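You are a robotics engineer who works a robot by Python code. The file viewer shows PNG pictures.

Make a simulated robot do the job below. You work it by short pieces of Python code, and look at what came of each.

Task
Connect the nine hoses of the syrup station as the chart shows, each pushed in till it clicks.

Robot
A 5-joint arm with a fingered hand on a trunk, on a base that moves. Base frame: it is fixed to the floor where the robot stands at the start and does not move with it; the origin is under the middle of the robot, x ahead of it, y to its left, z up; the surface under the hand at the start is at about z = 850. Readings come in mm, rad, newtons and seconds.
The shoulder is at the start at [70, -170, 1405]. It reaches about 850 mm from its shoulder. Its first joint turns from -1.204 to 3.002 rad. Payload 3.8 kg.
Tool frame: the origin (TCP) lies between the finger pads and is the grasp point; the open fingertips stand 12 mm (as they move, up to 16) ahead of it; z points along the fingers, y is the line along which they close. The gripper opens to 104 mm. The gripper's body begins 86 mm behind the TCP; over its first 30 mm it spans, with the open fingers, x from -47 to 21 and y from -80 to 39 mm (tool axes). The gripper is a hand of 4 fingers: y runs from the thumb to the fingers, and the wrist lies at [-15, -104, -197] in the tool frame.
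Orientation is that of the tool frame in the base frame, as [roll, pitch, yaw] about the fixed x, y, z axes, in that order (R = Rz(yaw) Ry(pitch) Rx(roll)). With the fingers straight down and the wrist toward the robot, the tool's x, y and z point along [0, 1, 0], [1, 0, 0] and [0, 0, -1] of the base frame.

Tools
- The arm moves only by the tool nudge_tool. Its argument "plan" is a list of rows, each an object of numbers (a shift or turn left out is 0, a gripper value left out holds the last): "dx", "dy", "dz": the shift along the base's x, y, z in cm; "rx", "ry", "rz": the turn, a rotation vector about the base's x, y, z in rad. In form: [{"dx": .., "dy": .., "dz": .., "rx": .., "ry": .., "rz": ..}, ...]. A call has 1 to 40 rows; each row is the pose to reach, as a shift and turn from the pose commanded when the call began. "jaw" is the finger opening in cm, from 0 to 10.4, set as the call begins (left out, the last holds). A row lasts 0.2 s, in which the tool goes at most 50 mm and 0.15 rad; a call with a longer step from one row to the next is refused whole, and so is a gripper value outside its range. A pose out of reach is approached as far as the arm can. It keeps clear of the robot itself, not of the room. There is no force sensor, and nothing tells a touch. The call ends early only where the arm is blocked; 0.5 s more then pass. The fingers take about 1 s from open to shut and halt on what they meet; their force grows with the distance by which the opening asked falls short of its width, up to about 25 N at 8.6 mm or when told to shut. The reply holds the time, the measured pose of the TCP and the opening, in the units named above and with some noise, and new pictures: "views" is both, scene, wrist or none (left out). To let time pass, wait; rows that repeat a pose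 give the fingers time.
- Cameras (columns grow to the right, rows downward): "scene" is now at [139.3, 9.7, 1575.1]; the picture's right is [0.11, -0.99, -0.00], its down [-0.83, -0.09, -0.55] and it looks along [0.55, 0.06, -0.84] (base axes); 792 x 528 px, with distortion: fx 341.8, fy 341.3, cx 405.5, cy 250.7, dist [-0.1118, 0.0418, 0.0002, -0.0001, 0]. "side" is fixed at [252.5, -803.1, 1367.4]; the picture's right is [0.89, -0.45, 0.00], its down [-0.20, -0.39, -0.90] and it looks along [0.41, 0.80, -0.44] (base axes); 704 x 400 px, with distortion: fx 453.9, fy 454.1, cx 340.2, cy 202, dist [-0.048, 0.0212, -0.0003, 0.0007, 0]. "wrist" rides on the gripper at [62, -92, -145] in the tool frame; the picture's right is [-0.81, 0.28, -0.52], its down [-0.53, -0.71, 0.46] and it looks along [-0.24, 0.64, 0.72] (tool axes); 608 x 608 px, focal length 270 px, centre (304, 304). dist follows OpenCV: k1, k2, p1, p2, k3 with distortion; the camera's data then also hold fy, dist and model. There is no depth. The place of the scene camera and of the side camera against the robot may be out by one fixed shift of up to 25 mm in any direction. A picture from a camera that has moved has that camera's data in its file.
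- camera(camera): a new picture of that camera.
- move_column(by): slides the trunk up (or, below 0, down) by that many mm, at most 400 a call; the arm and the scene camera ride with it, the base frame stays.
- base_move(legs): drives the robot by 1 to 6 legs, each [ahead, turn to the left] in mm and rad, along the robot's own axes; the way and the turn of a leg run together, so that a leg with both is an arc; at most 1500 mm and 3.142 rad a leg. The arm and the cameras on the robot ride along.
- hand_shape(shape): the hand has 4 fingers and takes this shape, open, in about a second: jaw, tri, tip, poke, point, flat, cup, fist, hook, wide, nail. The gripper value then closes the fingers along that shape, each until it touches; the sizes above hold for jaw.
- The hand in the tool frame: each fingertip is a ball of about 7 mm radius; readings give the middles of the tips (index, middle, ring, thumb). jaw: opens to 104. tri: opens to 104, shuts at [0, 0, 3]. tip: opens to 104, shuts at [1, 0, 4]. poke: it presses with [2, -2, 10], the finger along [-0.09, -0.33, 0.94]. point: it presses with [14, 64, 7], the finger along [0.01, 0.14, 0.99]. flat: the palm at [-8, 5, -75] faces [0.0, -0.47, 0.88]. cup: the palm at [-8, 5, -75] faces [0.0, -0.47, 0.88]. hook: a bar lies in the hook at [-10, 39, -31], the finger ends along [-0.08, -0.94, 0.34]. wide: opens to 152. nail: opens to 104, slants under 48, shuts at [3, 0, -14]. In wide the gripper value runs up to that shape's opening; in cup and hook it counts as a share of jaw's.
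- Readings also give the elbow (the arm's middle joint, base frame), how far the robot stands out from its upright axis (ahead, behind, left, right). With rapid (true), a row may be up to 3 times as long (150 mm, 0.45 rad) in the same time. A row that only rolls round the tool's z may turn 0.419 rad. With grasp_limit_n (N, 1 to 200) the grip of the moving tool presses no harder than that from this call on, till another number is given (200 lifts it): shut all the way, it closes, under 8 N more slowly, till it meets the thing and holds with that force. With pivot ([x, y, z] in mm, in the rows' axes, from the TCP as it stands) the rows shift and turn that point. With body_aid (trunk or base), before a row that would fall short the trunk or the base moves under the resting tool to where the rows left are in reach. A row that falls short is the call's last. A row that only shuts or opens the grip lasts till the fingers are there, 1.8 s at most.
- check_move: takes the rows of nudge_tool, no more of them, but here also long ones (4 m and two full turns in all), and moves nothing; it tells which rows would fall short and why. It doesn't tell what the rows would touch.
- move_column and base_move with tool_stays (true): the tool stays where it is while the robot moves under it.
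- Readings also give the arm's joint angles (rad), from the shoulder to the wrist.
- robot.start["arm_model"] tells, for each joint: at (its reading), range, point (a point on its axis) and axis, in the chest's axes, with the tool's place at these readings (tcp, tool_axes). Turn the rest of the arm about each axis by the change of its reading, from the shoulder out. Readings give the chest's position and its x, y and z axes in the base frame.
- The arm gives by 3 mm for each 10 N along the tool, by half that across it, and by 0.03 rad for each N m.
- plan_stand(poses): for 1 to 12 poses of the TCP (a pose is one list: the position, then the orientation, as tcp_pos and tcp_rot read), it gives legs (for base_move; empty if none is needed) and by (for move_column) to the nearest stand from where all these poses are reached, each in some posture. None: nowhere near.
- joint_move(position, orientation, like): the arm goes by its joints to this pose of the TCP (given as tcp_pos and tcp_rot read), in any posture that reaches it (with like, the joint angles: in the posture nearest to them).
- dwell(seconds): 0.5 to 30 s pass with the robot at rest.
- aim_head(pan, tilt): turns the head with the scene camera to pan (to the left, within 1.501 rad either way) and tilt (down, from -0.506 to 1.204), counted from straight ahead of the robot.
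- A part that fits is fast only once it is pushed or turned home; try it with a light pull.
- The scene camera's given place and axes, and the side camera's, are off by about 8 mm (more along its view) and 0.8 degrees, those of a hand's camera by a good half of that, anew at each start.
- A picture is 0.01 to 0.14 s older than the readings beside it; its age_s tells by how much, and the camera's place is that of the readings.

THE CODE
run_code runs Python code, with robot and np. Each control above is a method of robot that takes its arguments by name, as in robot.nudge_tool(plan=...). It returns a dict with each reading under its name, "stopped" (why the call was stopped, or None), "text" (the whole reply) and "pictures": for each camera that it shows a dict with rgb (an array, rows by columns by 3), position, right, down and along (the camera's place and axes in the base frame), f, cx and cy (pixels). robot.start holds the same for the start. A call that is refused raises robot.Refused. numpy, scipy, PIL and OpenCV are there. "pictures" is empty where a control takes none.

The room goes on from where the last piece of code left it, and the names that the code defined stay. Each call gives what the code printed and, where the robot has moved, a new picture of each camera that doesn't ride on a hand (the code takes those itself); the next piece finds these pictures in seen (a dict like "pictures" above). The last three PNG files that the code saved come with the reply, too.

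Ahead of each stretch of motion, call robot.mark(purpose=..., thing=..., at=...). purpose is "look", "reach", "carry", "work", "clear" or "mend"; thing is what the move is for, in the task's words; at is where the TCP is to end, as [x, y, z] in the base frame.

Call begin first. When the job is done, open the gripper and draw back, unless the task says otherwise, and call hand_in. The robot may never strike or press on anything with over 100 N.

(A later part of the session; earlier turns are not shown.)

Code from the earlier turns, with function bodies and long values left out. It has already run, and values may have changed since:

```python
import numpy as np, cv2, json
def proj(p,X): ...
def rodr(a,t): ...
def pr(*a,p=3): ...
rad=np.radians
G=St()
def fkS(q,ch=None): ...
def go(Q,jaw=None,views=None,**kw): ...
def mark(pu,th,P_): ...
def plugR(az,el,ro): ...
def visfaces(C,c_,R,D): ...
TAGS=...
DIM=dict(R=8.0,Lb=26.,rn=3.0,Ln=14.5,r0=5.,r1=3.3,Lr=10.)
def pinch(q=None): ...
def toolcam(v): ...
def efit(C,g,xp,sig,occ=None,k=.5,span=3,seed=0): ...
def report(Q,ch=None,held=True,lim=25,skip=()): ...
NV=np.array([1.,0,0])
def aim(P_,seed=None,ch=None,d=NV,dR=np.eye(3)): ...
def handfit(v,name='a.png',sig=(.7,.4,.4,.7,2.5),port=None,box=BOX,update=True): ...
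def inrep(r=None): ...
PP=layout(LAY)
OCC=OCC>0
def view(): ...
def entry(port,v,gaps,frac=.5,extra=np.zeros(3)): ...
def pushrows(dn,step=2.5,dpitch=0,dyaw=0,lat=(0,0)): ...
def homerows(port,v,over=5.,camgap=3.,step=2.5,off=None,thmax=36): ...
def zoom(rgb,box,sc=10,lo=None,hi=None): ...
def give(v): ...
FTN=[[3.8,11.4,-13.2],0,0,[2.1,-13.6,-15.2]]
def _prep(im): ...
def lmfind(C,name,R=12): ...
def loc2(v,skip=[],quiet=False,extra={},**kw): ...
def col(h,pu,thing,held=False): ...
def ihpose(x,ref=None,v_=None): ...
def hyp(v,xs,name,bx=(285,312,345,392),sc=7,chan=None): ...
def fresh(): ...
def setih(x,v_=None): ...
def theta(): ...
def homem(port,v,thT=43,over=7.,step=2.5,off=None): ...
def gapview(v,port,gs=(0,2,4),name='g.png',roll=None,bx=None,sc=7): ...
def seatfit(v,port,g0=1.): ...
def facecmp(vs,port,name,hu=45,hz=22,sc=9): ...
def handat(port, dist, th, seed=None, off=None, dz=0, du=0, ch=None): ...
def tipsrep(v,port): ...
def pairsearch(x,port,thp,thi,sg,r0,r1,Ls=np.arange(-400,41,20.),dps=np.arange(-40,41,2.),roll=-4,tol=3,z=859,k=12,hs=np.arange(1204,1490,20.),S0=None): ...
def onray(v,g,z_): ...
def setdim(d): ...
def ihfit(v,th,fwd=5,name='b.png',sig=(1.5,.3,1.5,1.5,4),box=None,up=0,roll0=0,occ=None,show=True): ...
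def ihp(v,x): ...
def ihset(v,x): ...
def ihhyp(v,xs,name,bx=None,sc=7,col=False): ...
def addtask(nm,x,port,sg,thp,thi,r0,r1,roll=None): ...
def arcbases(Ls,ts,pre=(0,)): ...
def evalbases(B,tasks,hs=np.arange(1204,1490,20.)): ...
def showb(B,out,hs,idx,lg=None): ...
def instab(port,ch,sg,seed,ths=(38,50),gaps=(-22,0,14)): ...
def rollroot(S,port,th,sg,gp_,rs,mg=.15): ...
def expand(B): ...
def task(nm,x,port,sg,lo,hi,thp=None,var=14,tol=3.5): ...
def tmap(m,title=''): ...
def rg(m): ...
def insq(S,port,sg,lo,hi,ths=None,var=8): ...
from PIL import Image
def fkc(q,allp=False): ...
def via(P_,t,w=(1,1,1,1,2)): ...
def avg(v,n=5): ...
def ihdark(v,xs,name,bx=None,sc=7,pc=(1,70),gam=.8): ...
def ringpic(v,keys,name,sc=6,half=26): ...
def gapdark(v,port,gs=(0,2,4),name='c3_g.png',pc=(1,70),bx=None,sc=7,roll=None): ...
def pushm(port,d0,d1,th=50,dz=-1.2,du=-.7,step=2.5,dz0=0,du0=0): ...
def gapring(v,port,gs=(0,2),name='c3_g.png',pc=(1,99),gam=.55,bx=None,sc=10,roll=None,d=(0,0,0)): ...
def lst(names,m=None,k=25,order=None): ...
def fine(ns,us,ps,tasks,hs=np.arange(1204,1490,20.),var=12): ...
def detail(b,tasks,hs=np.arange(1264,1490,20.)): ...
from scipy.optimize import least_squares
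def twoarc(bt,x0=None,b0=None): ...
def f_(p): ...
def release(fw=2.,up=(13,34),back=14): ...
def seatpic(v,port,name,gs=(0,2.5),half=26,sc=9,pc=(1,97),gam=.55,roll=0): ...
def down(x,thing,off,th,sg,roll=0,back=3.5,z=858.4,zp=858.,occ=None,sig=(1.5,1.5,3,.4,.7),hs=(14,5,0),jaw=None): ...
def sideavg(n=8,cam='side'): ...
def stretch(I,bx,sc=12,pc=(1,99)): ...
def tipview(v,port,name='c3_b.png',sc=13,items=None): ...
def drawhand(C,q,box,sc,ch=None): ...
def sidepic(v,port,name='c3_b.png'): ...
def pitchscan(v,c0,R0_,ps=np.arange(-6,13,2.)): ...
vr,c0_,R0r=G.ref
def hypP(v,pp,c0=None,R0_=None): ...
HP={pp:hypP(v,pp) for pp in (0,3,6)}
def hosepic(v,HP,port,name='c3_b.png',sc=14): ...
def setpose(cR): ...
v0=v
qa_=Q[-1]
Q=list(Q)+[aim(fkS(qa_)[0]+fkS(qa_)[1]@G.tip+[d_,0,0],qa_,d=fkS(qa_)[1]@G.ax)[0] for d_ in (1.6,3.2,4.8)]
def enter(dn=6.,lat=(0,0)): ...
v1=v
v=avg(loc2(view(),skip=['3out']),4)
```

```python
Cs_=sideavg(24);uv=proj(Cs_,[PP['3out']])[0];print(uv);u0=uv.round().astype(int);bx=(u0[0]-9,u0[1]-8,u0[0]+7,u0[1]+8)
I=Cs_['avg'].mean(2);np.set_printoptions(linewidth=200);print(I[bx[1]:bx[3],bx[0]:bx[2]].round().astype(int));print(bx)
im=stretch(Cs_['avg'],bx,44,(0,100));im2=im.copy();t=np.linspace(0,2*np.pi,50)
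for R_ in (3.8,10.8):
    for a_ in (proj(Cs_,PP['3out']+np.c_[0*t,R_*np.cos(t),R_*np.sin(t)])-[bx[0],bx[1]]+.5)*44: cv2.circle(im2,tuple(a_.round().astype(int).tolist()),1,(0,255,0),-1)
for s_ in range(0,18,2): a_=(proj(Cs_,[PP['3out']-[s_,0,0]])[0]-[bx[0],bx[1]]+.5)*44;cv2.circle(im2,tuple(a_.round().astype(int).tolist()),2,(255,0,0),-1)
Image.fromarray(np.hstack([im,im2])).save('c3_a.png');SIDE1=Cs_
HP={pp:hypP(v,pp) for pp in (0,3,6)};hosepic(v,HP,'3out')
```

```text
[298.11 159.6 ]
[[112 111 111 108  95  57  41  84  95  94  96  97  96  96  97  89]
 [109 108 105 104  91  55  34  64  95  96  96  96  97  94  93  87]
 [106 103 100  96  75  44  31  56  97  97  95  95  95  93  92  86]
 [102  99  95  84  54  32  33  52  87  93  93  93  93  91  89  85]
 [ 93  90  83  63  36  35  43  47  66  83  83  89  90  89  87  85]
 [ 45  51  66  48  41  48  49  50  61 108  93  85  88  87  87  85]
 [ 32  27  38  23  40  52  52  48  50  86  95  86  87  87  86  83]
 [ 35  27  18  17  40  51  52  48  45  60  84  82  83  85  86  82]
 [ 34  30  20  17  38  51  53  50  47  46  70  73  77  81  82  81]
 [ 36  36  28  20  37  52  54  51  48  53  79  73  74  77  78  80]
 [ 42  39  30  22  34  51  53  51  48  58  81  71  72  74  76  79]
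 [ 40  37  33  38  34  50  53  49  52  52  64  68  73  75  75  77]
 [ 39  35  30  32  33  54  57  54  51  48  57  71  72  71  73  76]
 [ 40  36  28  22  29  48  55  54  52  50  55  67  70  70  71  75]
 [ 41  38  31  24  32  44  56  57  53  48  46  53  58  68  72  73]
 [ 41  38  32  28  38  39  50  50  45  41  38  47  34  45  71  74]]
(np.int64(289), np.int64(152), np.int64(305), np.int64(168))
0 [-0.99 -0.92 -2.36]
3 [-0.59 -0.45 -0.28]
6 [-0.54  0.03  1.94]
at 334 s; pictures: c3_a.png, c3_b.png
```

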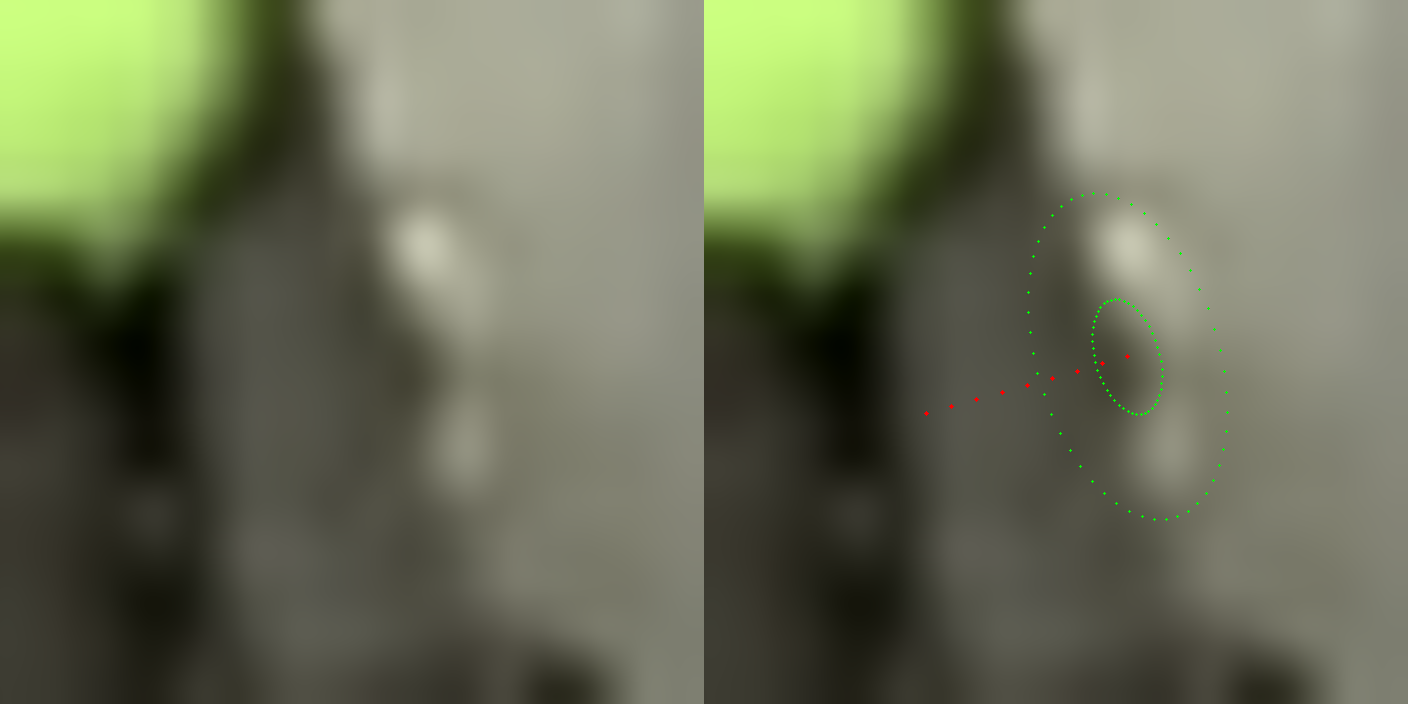

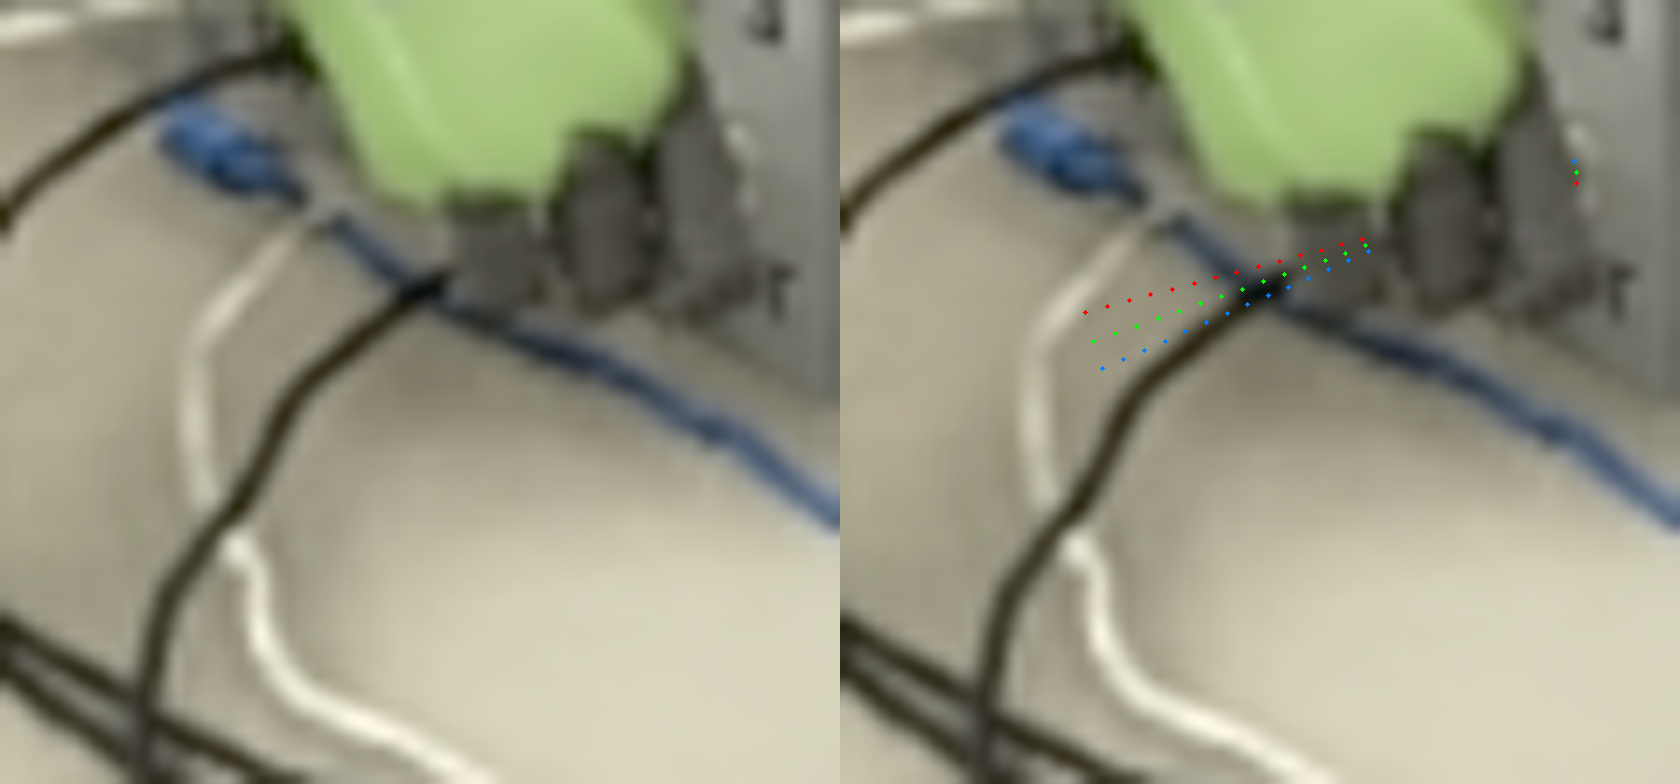

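```python
print(TAGS)
Image.fromarray(np.hstack([stretch(v_.get('avg',v_['C']['rgb']),(268,322,338,372),9) for v_ in (vr,v1,v)])).save('c3_a.png');Image.fromarray(cv2.resize(OCC[322:372,268:338].astype(np.uint8)*255,None,fx=9,fy=9,interpolation=0)).save('c3_b.png')
```

```text
[('rel', 0), ('rel', 1), ('rel', 2), ('rel', 3), ('rel', 4), ('rel', 5), ('rel', 'r'), ('rel', 'f'), ('b', 0), ('b', 1), ('b', 2), ('b', 3), ('b', 4), ('b', 5), ('b', 6), ('b', 7), ('b', 'r'), ('b', 'f'), ('n', 0), ('n', 1), ('n', 2), ('n', 3), ('n', 4), ('n', 5), ('n', 6), ('n', 7), ('n', 'r'), ('n', 'f')]
at 334 s; pictures: c3_a.png, c3_b.png
```

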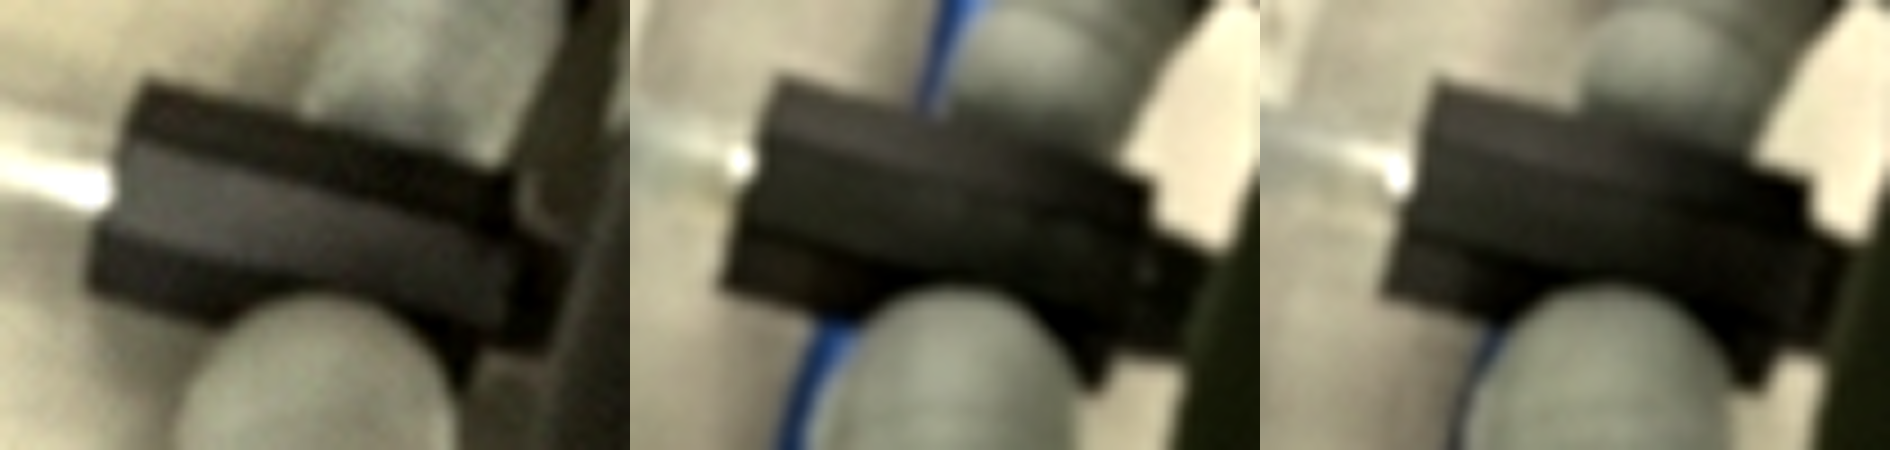

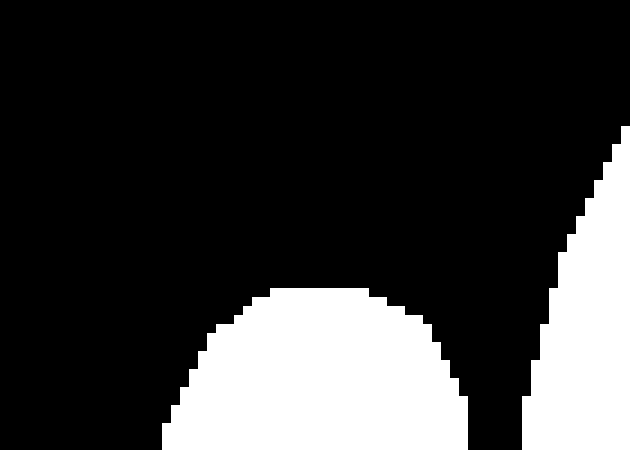

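```python
from scipy.special import ndtr
def rfit(v,c0,R0_,gam=1.,roll0=None,fixp=None,show=None,rear=True):
    C=toolcam(v);I=(v.get('avg',C['rgb'].astype(float))/255.)**gam;yp=np.array(FTN[0])-FTN[3];yp/=np.linalg.norm(yp);p_=R0_[:,0];l=yp-p_*(yp@p_);l/=np.linalg.norm(l);l*=-G.sg;F=np.stack([p_,l,np.cross(p_,l)],1)
    def g(x):
        Rr=F@plugR(rad(x[2]),rad(x[3]),0)@F.T;return c0+F@np.array([x[0],x[1],0]),Rr@R0_@rodr(NV,x[4])
    a0,a1=proj(C,[c0,c0+p_*10]);ex=(a1-a0)/np.linalg.norm(a1-a0);k=np.linalg.norm(a1-a0)/10;ey=np.array([-ex[1],ex[0]])
    Y_,X_=np.mgrid[300:400,250:350];P_=np.c_[X_.ravel(),Y_.ravel()].astype(float);s=(P_-a0)@ex/k;y=(P_-a0)@ey/k;h=DIM['Lb']/2
    regs=[(s>h-4.5)&(s<h+3)&(y>3.7)&(y<10),(s>h-4.5)&(s<h+3)&(y<-3.7)&(y>-10)]
    if rear: regs+=[(s<-h+2)&(s>-h-2)&(y>5.8)&(y<10),(s<-h+1.5)&(s>-h-2)&(y<-5.8)&(y>-10)]
    data=[I[Y_.ravel()[m],X_.ravel()[m]].mean(1) for m in regs]
    def res(x,ret=False):
        if fixp is not None: x=x.copy();x[3]=fixp
        D=dict(DIM,R=x[5],Lb=x[7]);fs=[(t_,uv) for t_,uv in visfaces(C,*g(x),D) if t_[0]=='b'];out=[]
        for m,dt in zip(regs,data):
            Pm=P_[m];cov=[]
            for t_,uv in fs:
                e=np.roll(uv,-1,0)-uv;nr=np.c_[-e[:,1],e[:,0]]/(np.linalg.norm(e,axis=1)[:,None]+1e-9);nr*=np.sign(((uv.mean(0)-uv)*nr).sum(1))[:,None];d=np.einsum('pij,ij->pi',Pm[:,None]-uv[None],nr)/x[6]
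                if len(uv)==4: Ph=ndtr(d);cov.append((Ph[:,0]+Ph[:,2]-1).clip(0)*(Ph[:,1]+Ph[:,3]-1).clip(0))
            cov=np.array(cov).T;tot=cov.sum(1);bg=1-tot;A=np.c_[tot,bg,bg*(s[m]-s[m].mean())/5,bg*(y[m]-y[m].mean())/5,cov];lam=np.r_[0,0,.15,.15,[.15]*cov.shape[1]]
            co=np.linalg.solve(A.T@A+np.diag(lam**2+1e-9),A.T@dt);out.append((A@co-dt)/max(abs(co[0]-co[1]),.3*abs(co[1])))
        return np.r_[np.concatenate(out),(x[5]-7.4)*.03,(x[7]-25.3)*.03]
    so=least_squares(res,[0,0,0,0,0,7.4,.9,25.3],x_scale=[.2,.2,1,2,.05,.2,.1,.3],diff_step=None)
    J=so.jac;cv_=np.linalg.pinv(J.T@J)*np.mean(so.fun**2);c_,R=g(so.x)
    return so.x,np.sqrt(np.diag(cv_)),np.sqrt(np.mean(so.fun**2)),np.degrees(np.arctan2(R[2,0],abs(R[0,0]))),(c_,R)
for nm,v_,cR in (('ref',vr,(G.ref[1],G.ref[2])),('gap13',v0,hypP(v0,2.)),('gap2.5',v1,hypP(v1,2.)),('stuck',v,hypP(v,2.))):
    for gam in (1.,2.2):
        x_,sd_,rm,th_,_=rfit(v_,*cR,gam=gam);pr(nm,gam,x_,'sd pitch',round(sd_[3],2),'rms',round(rm,3),'theta',round(th_,1),p=2)
```

```text
ref 1.0 [13.15  2.76 18.78 27.22 -0.3  11.56  4.69 25.18] sd pitch 2.67 rms 0.013 theta -2.0
ref 2.2 [ 1.15  0.96 -1.22  4.59  0.    8.18  1.92 24.37] sd pitch 1.69 rms 0.106 theta 22.9
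gap13 1.0 [ 0.97 -0.32  6.28  9.31 -0.1   8.02  0.78 26.63] sd pitch 1.21 rms 0.106 theta 15.8
Traceback (most recent call last):
  File "code286", line 27, in <module>
    x_,sd_,rm,th_,_=rfit(v_,*cR,gam=gam);pr(nm,gam,x_,'sd pitch',round(sd_[3],2),'rms',round(rm,3),'theta',round(th_,1),p=2)
                    ~~~~^^^^^^^^^^^^^^^^
  File "code286", line 22, in rfit
    so=least_squares(res,[0,0,0,0,0,7.4,.9,25.3],x_scale=[.2,.2,1,2,.05,.2,.1,.3],diff_step=None)
  File "code286", line 19, in res
    cov=np.array(cov).T;tot=cov.sum(1);bg=1-tot;A=np.c_[tot,bg,bg*(s[m]-s[m].mean())/5,bg*(y[m]-y[m].mean())/5,cov];lam=np.r_[0,0,.15,.15,[.15]*cov.shape[1]]
                            ~~~~~~~^^^
numpy.exceptions.AxisError: axis 1 is out of bounds for array of dimension 1
at 334 s; pictures: none, as the robot has not moved
```

```python
def rfit(v,c0,R0_,gam=1.,show=None,L=7.):
    C=toolcam(v);I=(v.get('avg',C['rgb'].astype(float))/255.)**gam;p_=R0_[:,0];h=DIM['Lb']/2;cf=c0+p_*h;w=C['position']-cf;w-=p_*(w@p_);w/=np.linalg.norm(w);l=np.cross(w,p_);F=np.stack([p_,l,w],1)
    def g(x):
        Rr=F@plugR(rad(x[2]),rad(x[3]),0)@F.T;R=Rr@R0_@rodr(NV,x[4]);return cf+F@np.array([x[0],x[1],0])-R[:,0]*h,R
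    a0,a1=proj(C,[cf,cf+p_*5]);ex=(a1-a0)/np.linalg.norm(a1-a0);k=np.linalg.norm(a1-a0)/5;ey=np.array([-ex[1],ex[0]])
    Y_,X_=np.mgrid[300:400,250:350];P_=np.c_[X_.ravel(),Y_.ravel()].astype(float);s=(P_-a0)@ex/k;y=(P_-a0)@ey/k
    regs=[(s>-L)&(s<3)&(y>3.3+.35*s.clip(-9,0)*0)&(y<10),(s>-L+2)&(s<3)&(y<-3.3)&(y>-10)]
    data=[I[Y_.ravel()[m],X_.ravel()[m]].mean(1) for m in regs];nrm=[np.ptp(d_) for d_ in data]
    def res(x,ret=False):
        D=dict(DIM,R=x[5]);fs=[uv for t_,uv in visfaces(C,*g(x),D) if t_[0]=='b' and len(uv)==4];out=[]
        for m,dt,nn in zip(regs,data,nrm):
            Pm=P_[m];cov=[]
            for uv in fs:
                e=np.roll(uv,-1,0)-uv;nr=np.c_[-e[:,1],e[:,0]]/(np.linalg.norm(e,axis=1)[:,None]+1e-9);nr*=np.sign(((uv.mean(0)-uv)*nr).sum(1))[:,None];Ph=ndtr(np.einsum('pij,ij->pi',Pm[:,None]-uv[None],nr)/x[6])
                cov.append((Ph[:,0]+Ph[:,2]-1).clip(0)*(Ph[:,1]+Ph[:,3]-1).clip(0))
            cov=np.array(cov).T;tot=cov.sum(1);bg=1-tot;A=np.c_[tot,bg,bg*(s[m]-s[m].mean())/5,bg*(y[m]-y[m].mean())/5,cov];lam=np.r_[0,0,.1,.1,[.2]*cov.shape[1]]
            co=np.linalg.solve(A.T@A+np.diag(lam**2+1e-9),A.T@dt);out.append((A@co-dt)/nn)
        if ret:
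            E=np.zeros(len(P_));E[regs[0]]=out[0];E[regs[1]]=out[1];return E.reshape(100,100)
        return np.r_[np.concatenate(out),x[2]*.1,x[4]*.3]
    so=least_squares(res,[0,0,0,0,0,7.4,.9],bounds=([-1.5,-1.2,-2,-15,-.3,6.5,.5],[1.5,1.2,2,15,.3,8.6,1.6]),x_scale=[.2,.2,1,2,.05,.2,.1])
    J=so.jac;cv_=np.linalg.pinv(J.T@J)*np.mean(so.fun**2);c_,R=g(so.x)
    return so.x,np.sqrt(np.diag(cv_)),np.sqrt(np.mean(so.fun**2)),np.degrees(np.arctan2(R[2,0],abs(R[0,0]))),(c_,R),res(so.x,True)
Es=[];HH=[('ref',vr,(G.ref[1],G.ref[2])),('gap13',v0,hypP(v0,2.)),('gap2.5',v1,hypP(v1,2.)),('stuck',v,hypP(v,2.))]
for nm,v_,cR in HH:
    for gam in (1.,2.2):
        x_,sd_,rm,th_,_,E=rfit(v_,*cR,gam=gam);pr(nm,gam,x_,'sd tilt',round(sd_[3],2),'rms',round(rm,3),'theta',round(th_,1),p=2);Es.append(E[18:65,20:50])
Image.fromarray(cv2.resize((np.hstack(Es)*1200+128).clip(0,255).astype(np.uint8),None,fx=7,fy=7,interpolation=0)).save('c3_a.png')
```

```text
ref 1.0 [ 0.09  0.17 -0.78  1.05 -0.01  7.8   0.79] sd tilt 0.69 rms 0.033 theta 26.1
ref 2.2 [ 0.23  0.16 -0.73  1.31 -0.01  7.93  0.76] sd tilt 0.88 rms 0.039 theta 25.9
gap13 1.0 [ 1.5  -0.31 -2.    8.23  0.06  7.87  1.32] sd tilt 1.53 rms 0.082 theta 17.4
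gap13 2.2 [ 1.5  -0.26 -2.    6.6   0.05  8.06  1.23] sd tilt 1.37 rms 0.083 theta 18.7
gap2.5 1.0 [0.41 0.52 1.64 3.36 0.06 7.82 0.78] sd tilt 0.71 rms 0.043 theta 23.4
gap2.5 2.2 [ 0.45  0.44  1.12  2.   -0.01  7.97  0.76] sd tilt 0.77 rms 0.05 theta 24.3
stuck 1.0 [0.35 0.26 0.94 5.45 0.05 7.82 0.75] sd tilt 0.63 rms 0.035 theta 21.2
stuck 2.2 [0.47 0.26 0.65 5.12 0.04 7.98 0.69] sd tilt 0.79 rms 0.045 theta 21.3
at 334 s; pictures: c3_a.png
```

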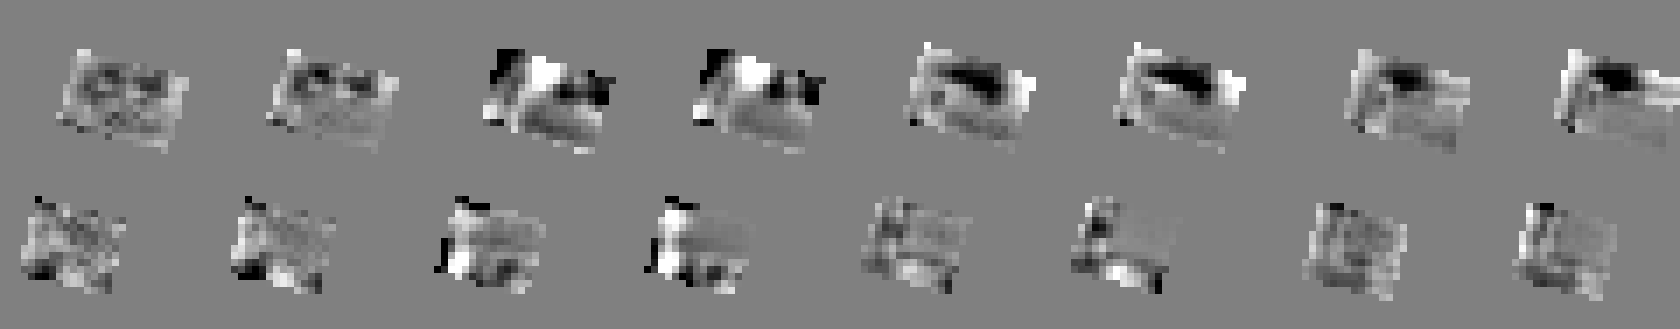

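```python
setpose(hypP(v,6.5));Q=pushrows(-5.3,step=2.7,lat=(.3,-2.),dpitch=-2);mark('mend','black hose into PUMP 3 OUT',fkS(Q[-1])[0]);v2=v;r=go(Q,views='wrist');v=avg(loc2(view()),6)
cR=hypP(v,5.);Tp,TR=v['T'];print('pitch 5:',Tp+TR@(cR[0]+28*cR[1][:,0])-PP['3out'])
for gam in (1.,2.2):
    x_,sd_,rm,th_,cR2,E=rfit(v,*cR,gam=gam,L=5);pr(gam,x_,'sd tilt',round(sd_[3],2),'rms',round(rm,3),'theta',round(th_,1),p=2)
setpose(cR);tipview(v,'3out');print(give(v)[0]);hosepic(v,{pp:hypP(v,pp) for pp in (0,3,6)},'3out','c3_a.png')
```

```text
t 335.2 stop None pinch [715.6 147.9 896.6] err [-2.1  2.9  1.6] [ 0.2  -0.37  0.5 ] gap 9.1 dq [-0.016 -0.003  0.029 -0.005  0.002] base [ -3.2 178.1] 42.04 1442.9
marks p3a p3m p4a maxres 0.21 d [ 0.3  0.6 -0.9  0.5  0.2  0.3] pinch [714.9 148.  895.2] off [-2.8  2.9  0.1]
pitch 5: [-1.53  0.57 -0.29]
1.0 [-0.12  0.4   0.97 -0.23  0.08  7.79  0.76] sd tilt 0.56 rms 0.032 theta 23.0
2.2 [-0.1   0.24  0.64 -1.53 -0.01  7.95  0.71] sd tilt 0.71 rms 0.042 theta 24.0
[[-2.12  2.85  1.55]
 [-2.21  2.93  0.52]
 [-4.05  1.8   0.51]]
0 [-2.12  0.18 -3.64]
3 [-1.73  0.36 -1.59]
6 [-1.67  0.52  0.38]
at 337 s; pictures: scene, side, c3_b.png, c3_a.png
```

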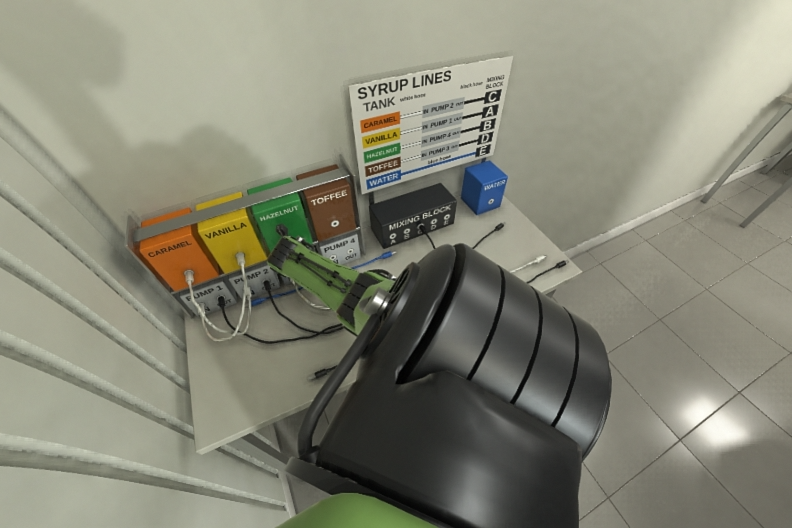

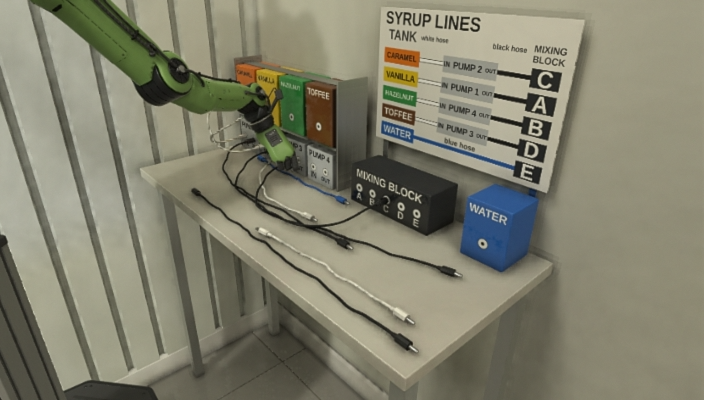

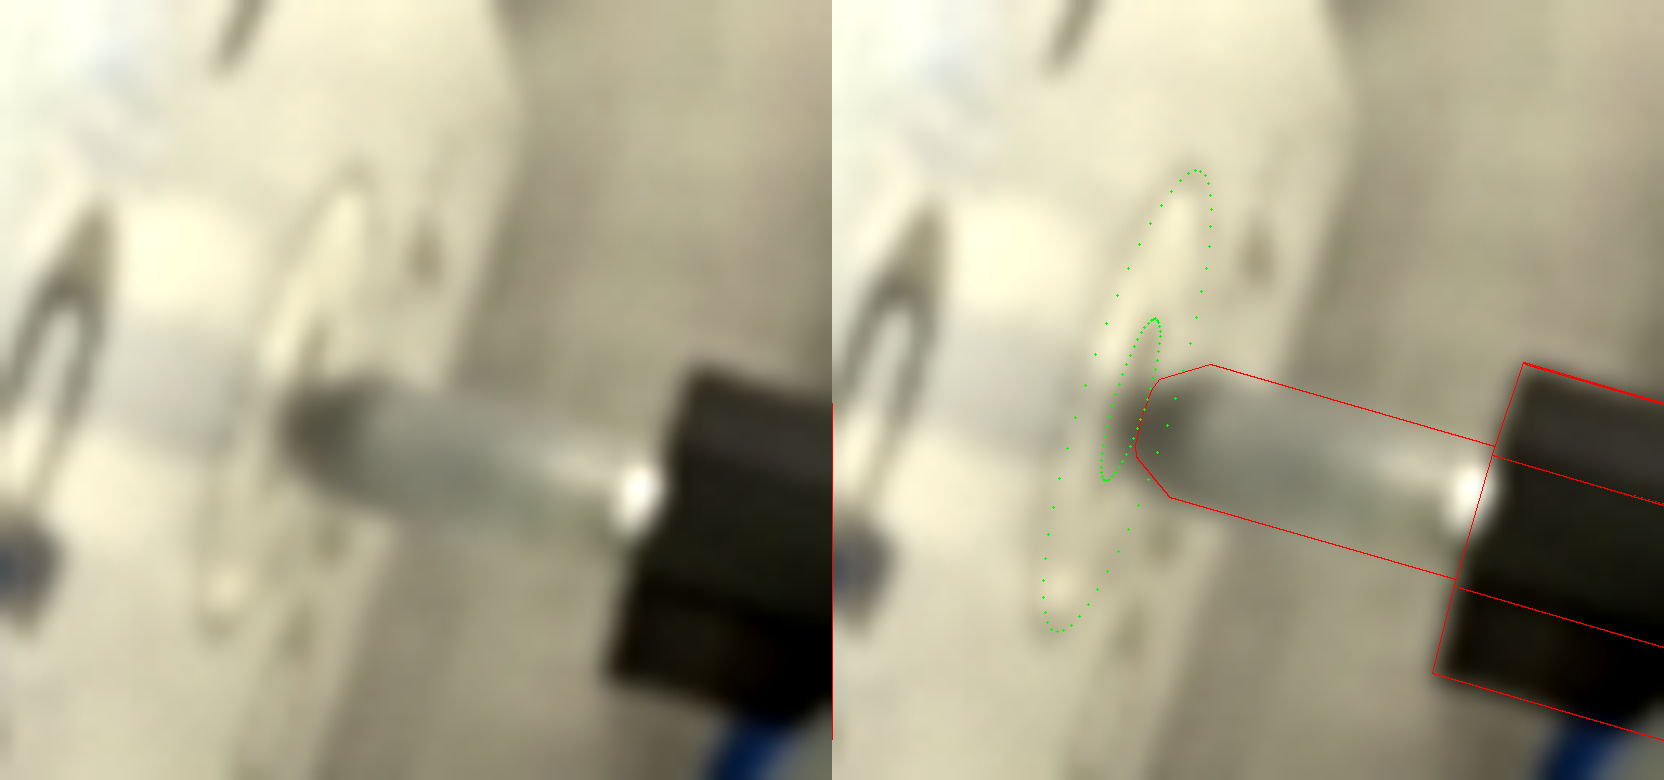

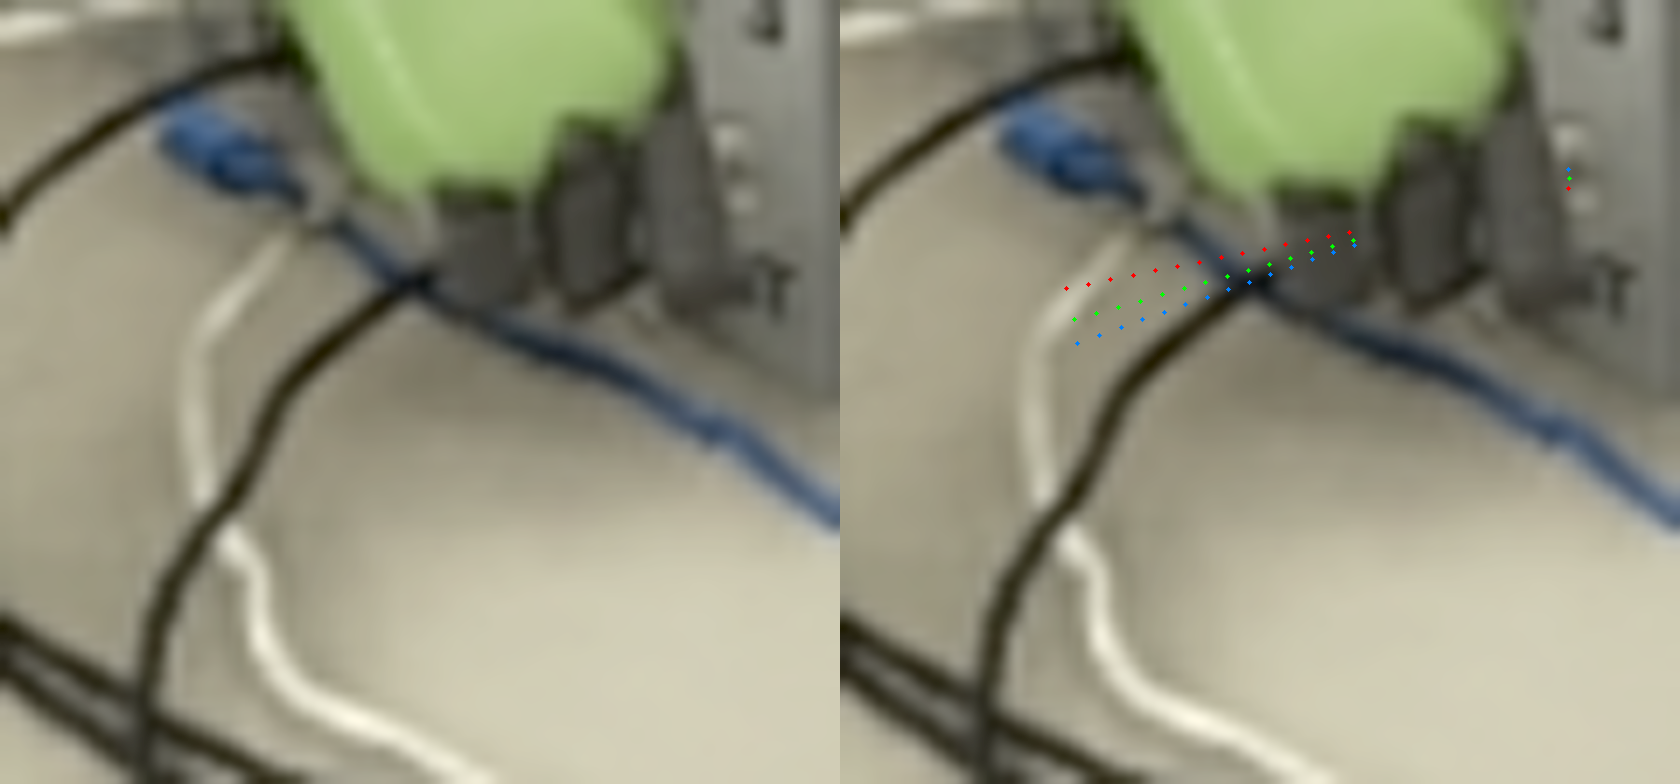

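```python
Q=enter(5.8,lat=(-.7,0));Q[0]=pushrows(.3,lat=(-.7,0))[-1]
mark('work','black hose into PUMP 3 OUT',fkS(Q[-1])[0]);v3=v;r=go(Q,views='wrist');v=avg(loc2(view(),skip=['3out']),4)
handfit(v,'c3_a.png',sig=(.8,.5,.2,2,.3),port='3out',update=False);tipview(v,'3out');print(give(v)[0])
```

```text
t 338.6 stop None pinch [721.2 146.7 895.7] err [-2.3  2.4  0.7] [ 0.15 -0.29  0.48] gap 9.1 dq [-0.017 -0.003  0.029 -0.004  0.002] base [ -3.2 178.1] 42.04 1442.9
marks  maxres 0.0 d [0. 0. 0. 0. 0. 0.] pinch [720.6 146.  895.2] off [-2.9  1.6  0.2]
in hand change [-0.2  0.3 -0.1  0.2  0.1  0.1] 274 tip moved [-0.2  0.4 -0.1]
tip-port [ 3.9 -1.1 -0.1] axis deg [0.5 2.6]
[[-2.33  2.31  0.64]
 [-2.6   2.4  -0.26]
 [-3.55  0.91 -0.27]]
at 339 s; pictures: scene, side, c3_a.png, c3_b.png
```

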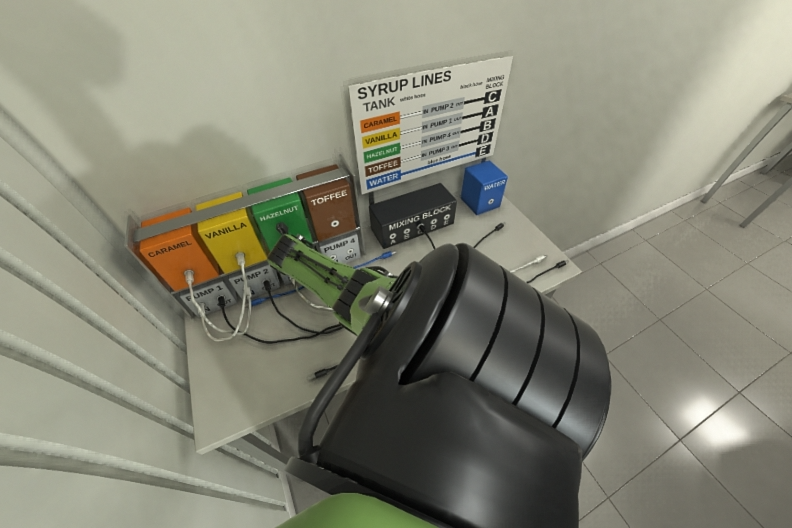

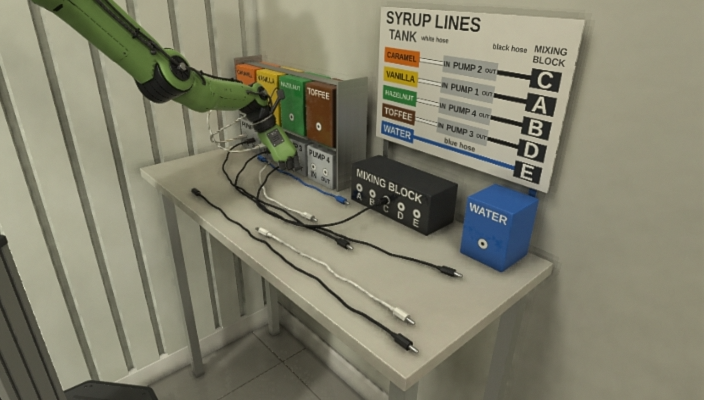

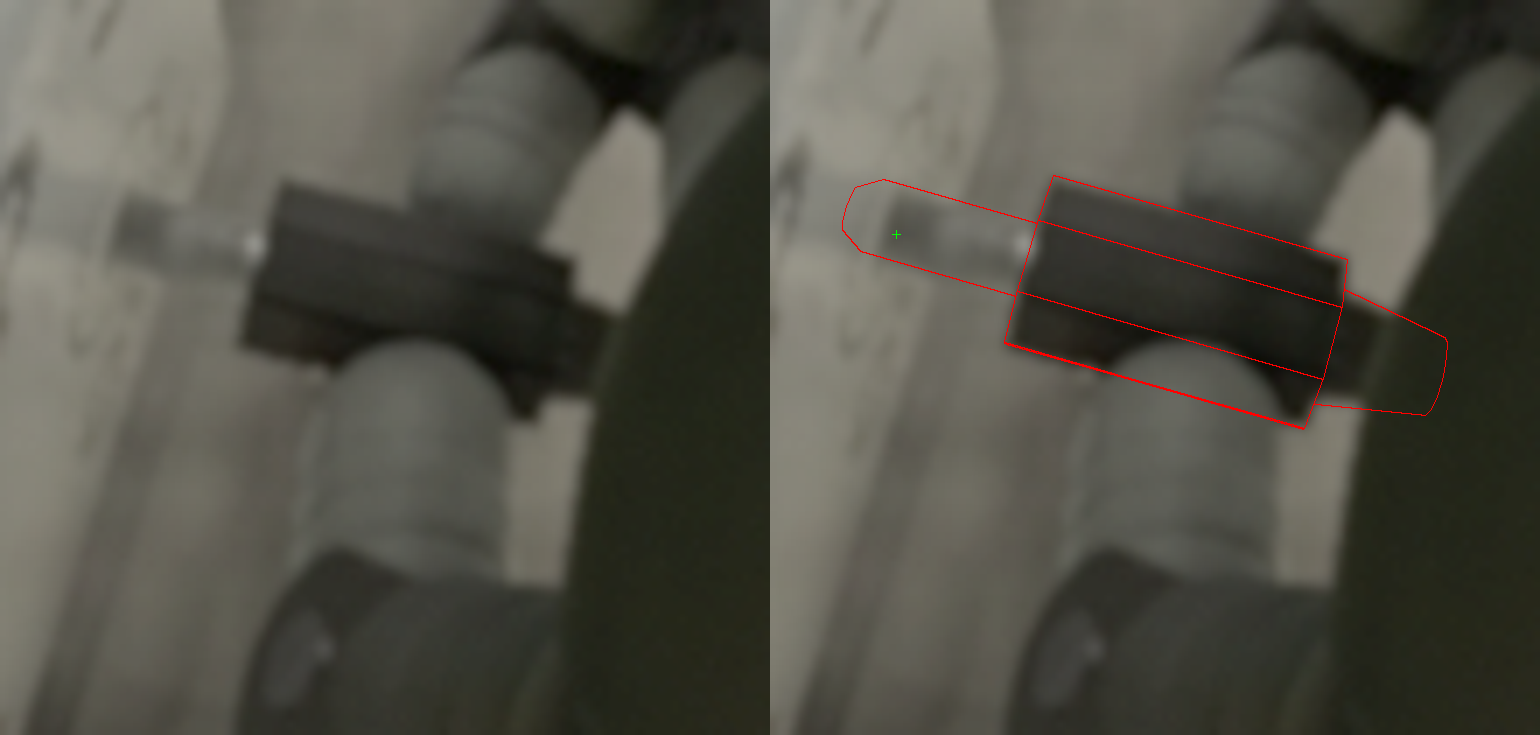

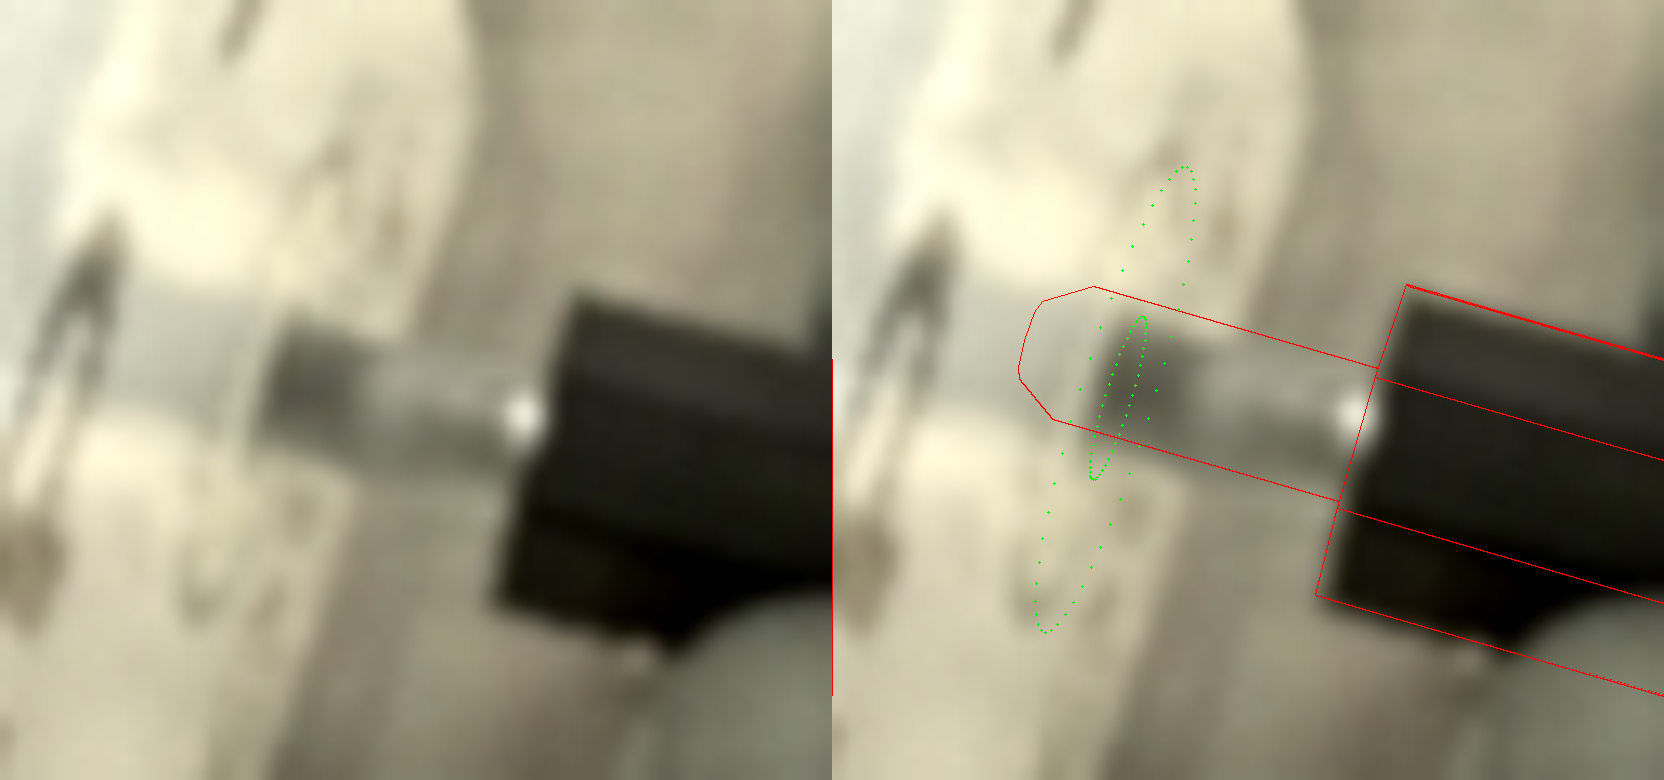

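```python
Q=homerows('3out',v,over=12,camgap=7,off=[0,2.2,.5]);print([round(float(pinch(q)[0]),1) for q in Q]);report(Q,held=False)
mark('work','black hose into PUMP 3 OUT',fkS(Q[-1])[0]);go(Q[:4]);r=go(Q[4:],grasp_limit_n=23,views='wrist');v=avg(loc2(view(),skip=['3out']),3)
gapring(v,'3out',(0,3),'c3_a.png',gam=.7,bx=(255,315,340,385),sc=7);print(give(v)[0],r['fingertips'])
```

```text
swivel 7 cam gap 7.295208022180191 travel [20.4  0.8  1.6] axis from [ 3.1 -4. ] roll 26.166653855966306
[725.7, 728.0, 730.2, 732.5, 734.7, 737.0, 739.2, 741.5, 743.8]
clear rack/cam:-5@8 rack/tip2:-4@8 rack/itip:-2@8 rack/ttip:-2@8 rack/idip:2@8 rack/imid:7@8 rack/ipip:11@8 rack/tmid:11@8 3in/tip2:12@0 rack/mdip:18@8 rack/mpip:21@8 rack/tbase:22@8 | margin 0.56
t 339.8 stop None pinch [726.4 144.8 895. ] err [-6.2 -0.2 -0.9] [0.01 0.11 0.16] gap 9.0 dq [-0.021 -0.004  0.035 -0.016  0.007] base [ -3.2 178.1] 42.04 1442.9
t 341.2 stop None pinch [735.4 147.1 895.4] err [-8.4  1.8 -1. ] [-0.14  0.17  0.07] gap 8.7 dq [-0.031 -0.005  0.048 -0.023  0.012] base [ -3.2 178.1] 42.04 1442.9
marks  maxres 0.0 d [0. 0. 0. 0. 0. 0.] pinch [734.9 145.9 894.7] off [-8.8  0.6 -1.7]
[[-8.38  1.85 -0.99]
 [-7.14  1.23 -2.68]
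 [-9.27 -0.67 -2.38]] [[4.1, 10.8, -13.8], [-8.3, -2.1, -57.8], [-25.3, -4.2, -66.0], [-0.4, -12.5, -16.4]]
at 341 s; pictures: scene, side, c3_a.png
```

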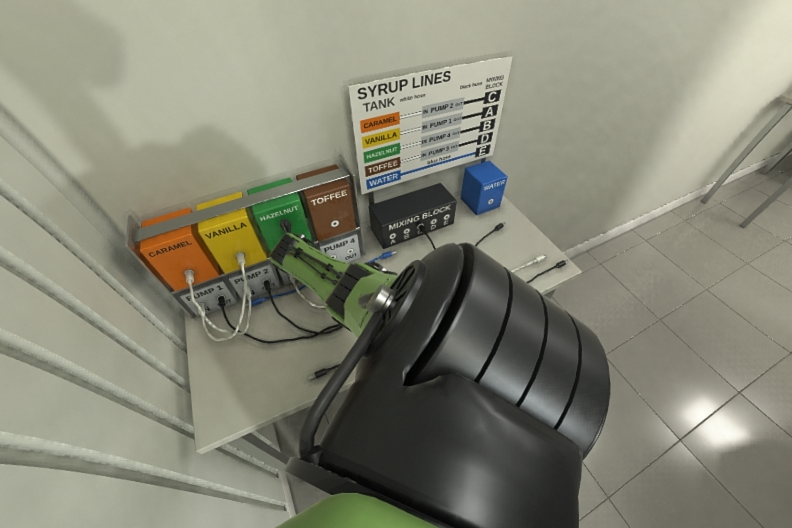

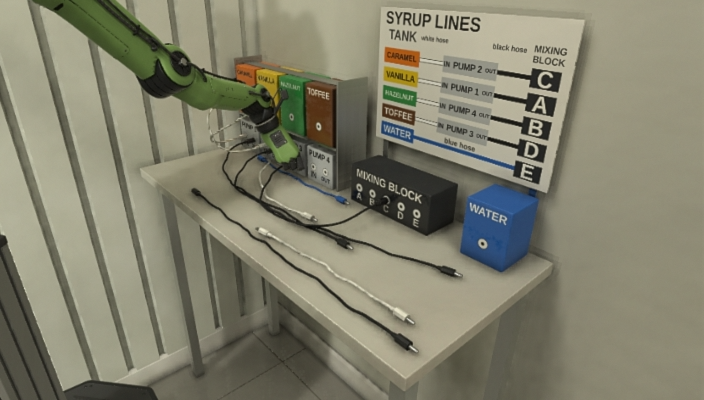

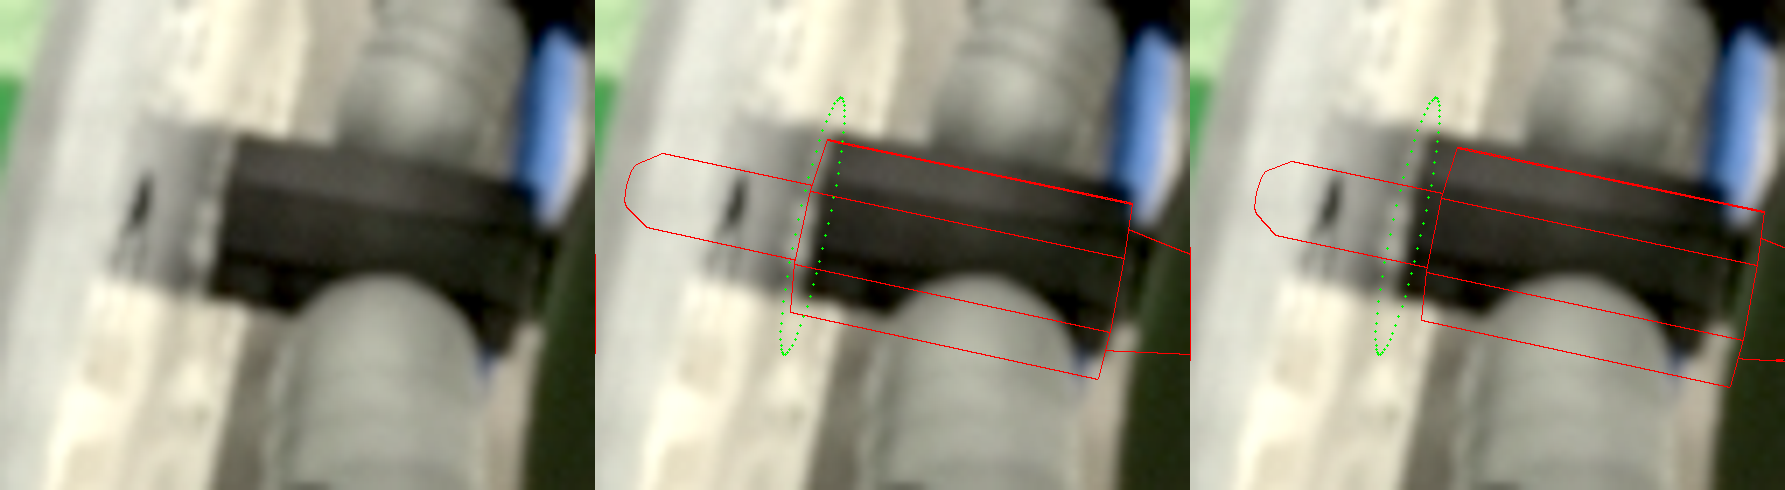

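```python
v1=v;Q=pushrows(-14.5,step=5,lat=(.3,0));mark('work','black hose in PUMP 3 OUT: light pull',fkS(Q[-1])[0]);r=go(list(Q),grasp_limit_n=18,views='wrist');v=avg(loc2(view(),skip=['3out']),3)
print(give(v)[0],r['fingertips']);bx=(245,305,345,390);Image.fromarray(np.hstack([stretch(v_['avg'],bx,9) for v_ in (v1,v)])).save('c3_a.png');Image.fromarray(v['C']['rgb']).resize((1216,1216),Image.LANCZOS).save('c3_w.png')
```

```text
t 342.3 stop None pinch [731.6 146.5 896. ] err [ 2.3  1.  -0.4] [ 0.11 -0.12  0.62] gap 7.4 dq [ 0.    -0.001  0.002  0.003 -0.01 ] base [ -3.2 178.1] 42.04 1442.9
marks  maxres 0.0 d [0. 0. 0. 0. 0. 0.] pinch [731.2 146.7 896.1] off [ 2.   1.2 -0.3]
[[ 2.31  0.9  -0.37]
 [ 0.67  1.79  0.64]
 [ 1.65  1.43 -0.32]] [[3.4, 10.9, -13.7], [-7.4, -2.0, -58.8], [-25.3, -4.2, -66.0], [2.8, -14.5, -15.8]]
at 342 s; pictures: scene, side, c3_a.png, c3_w.png
```

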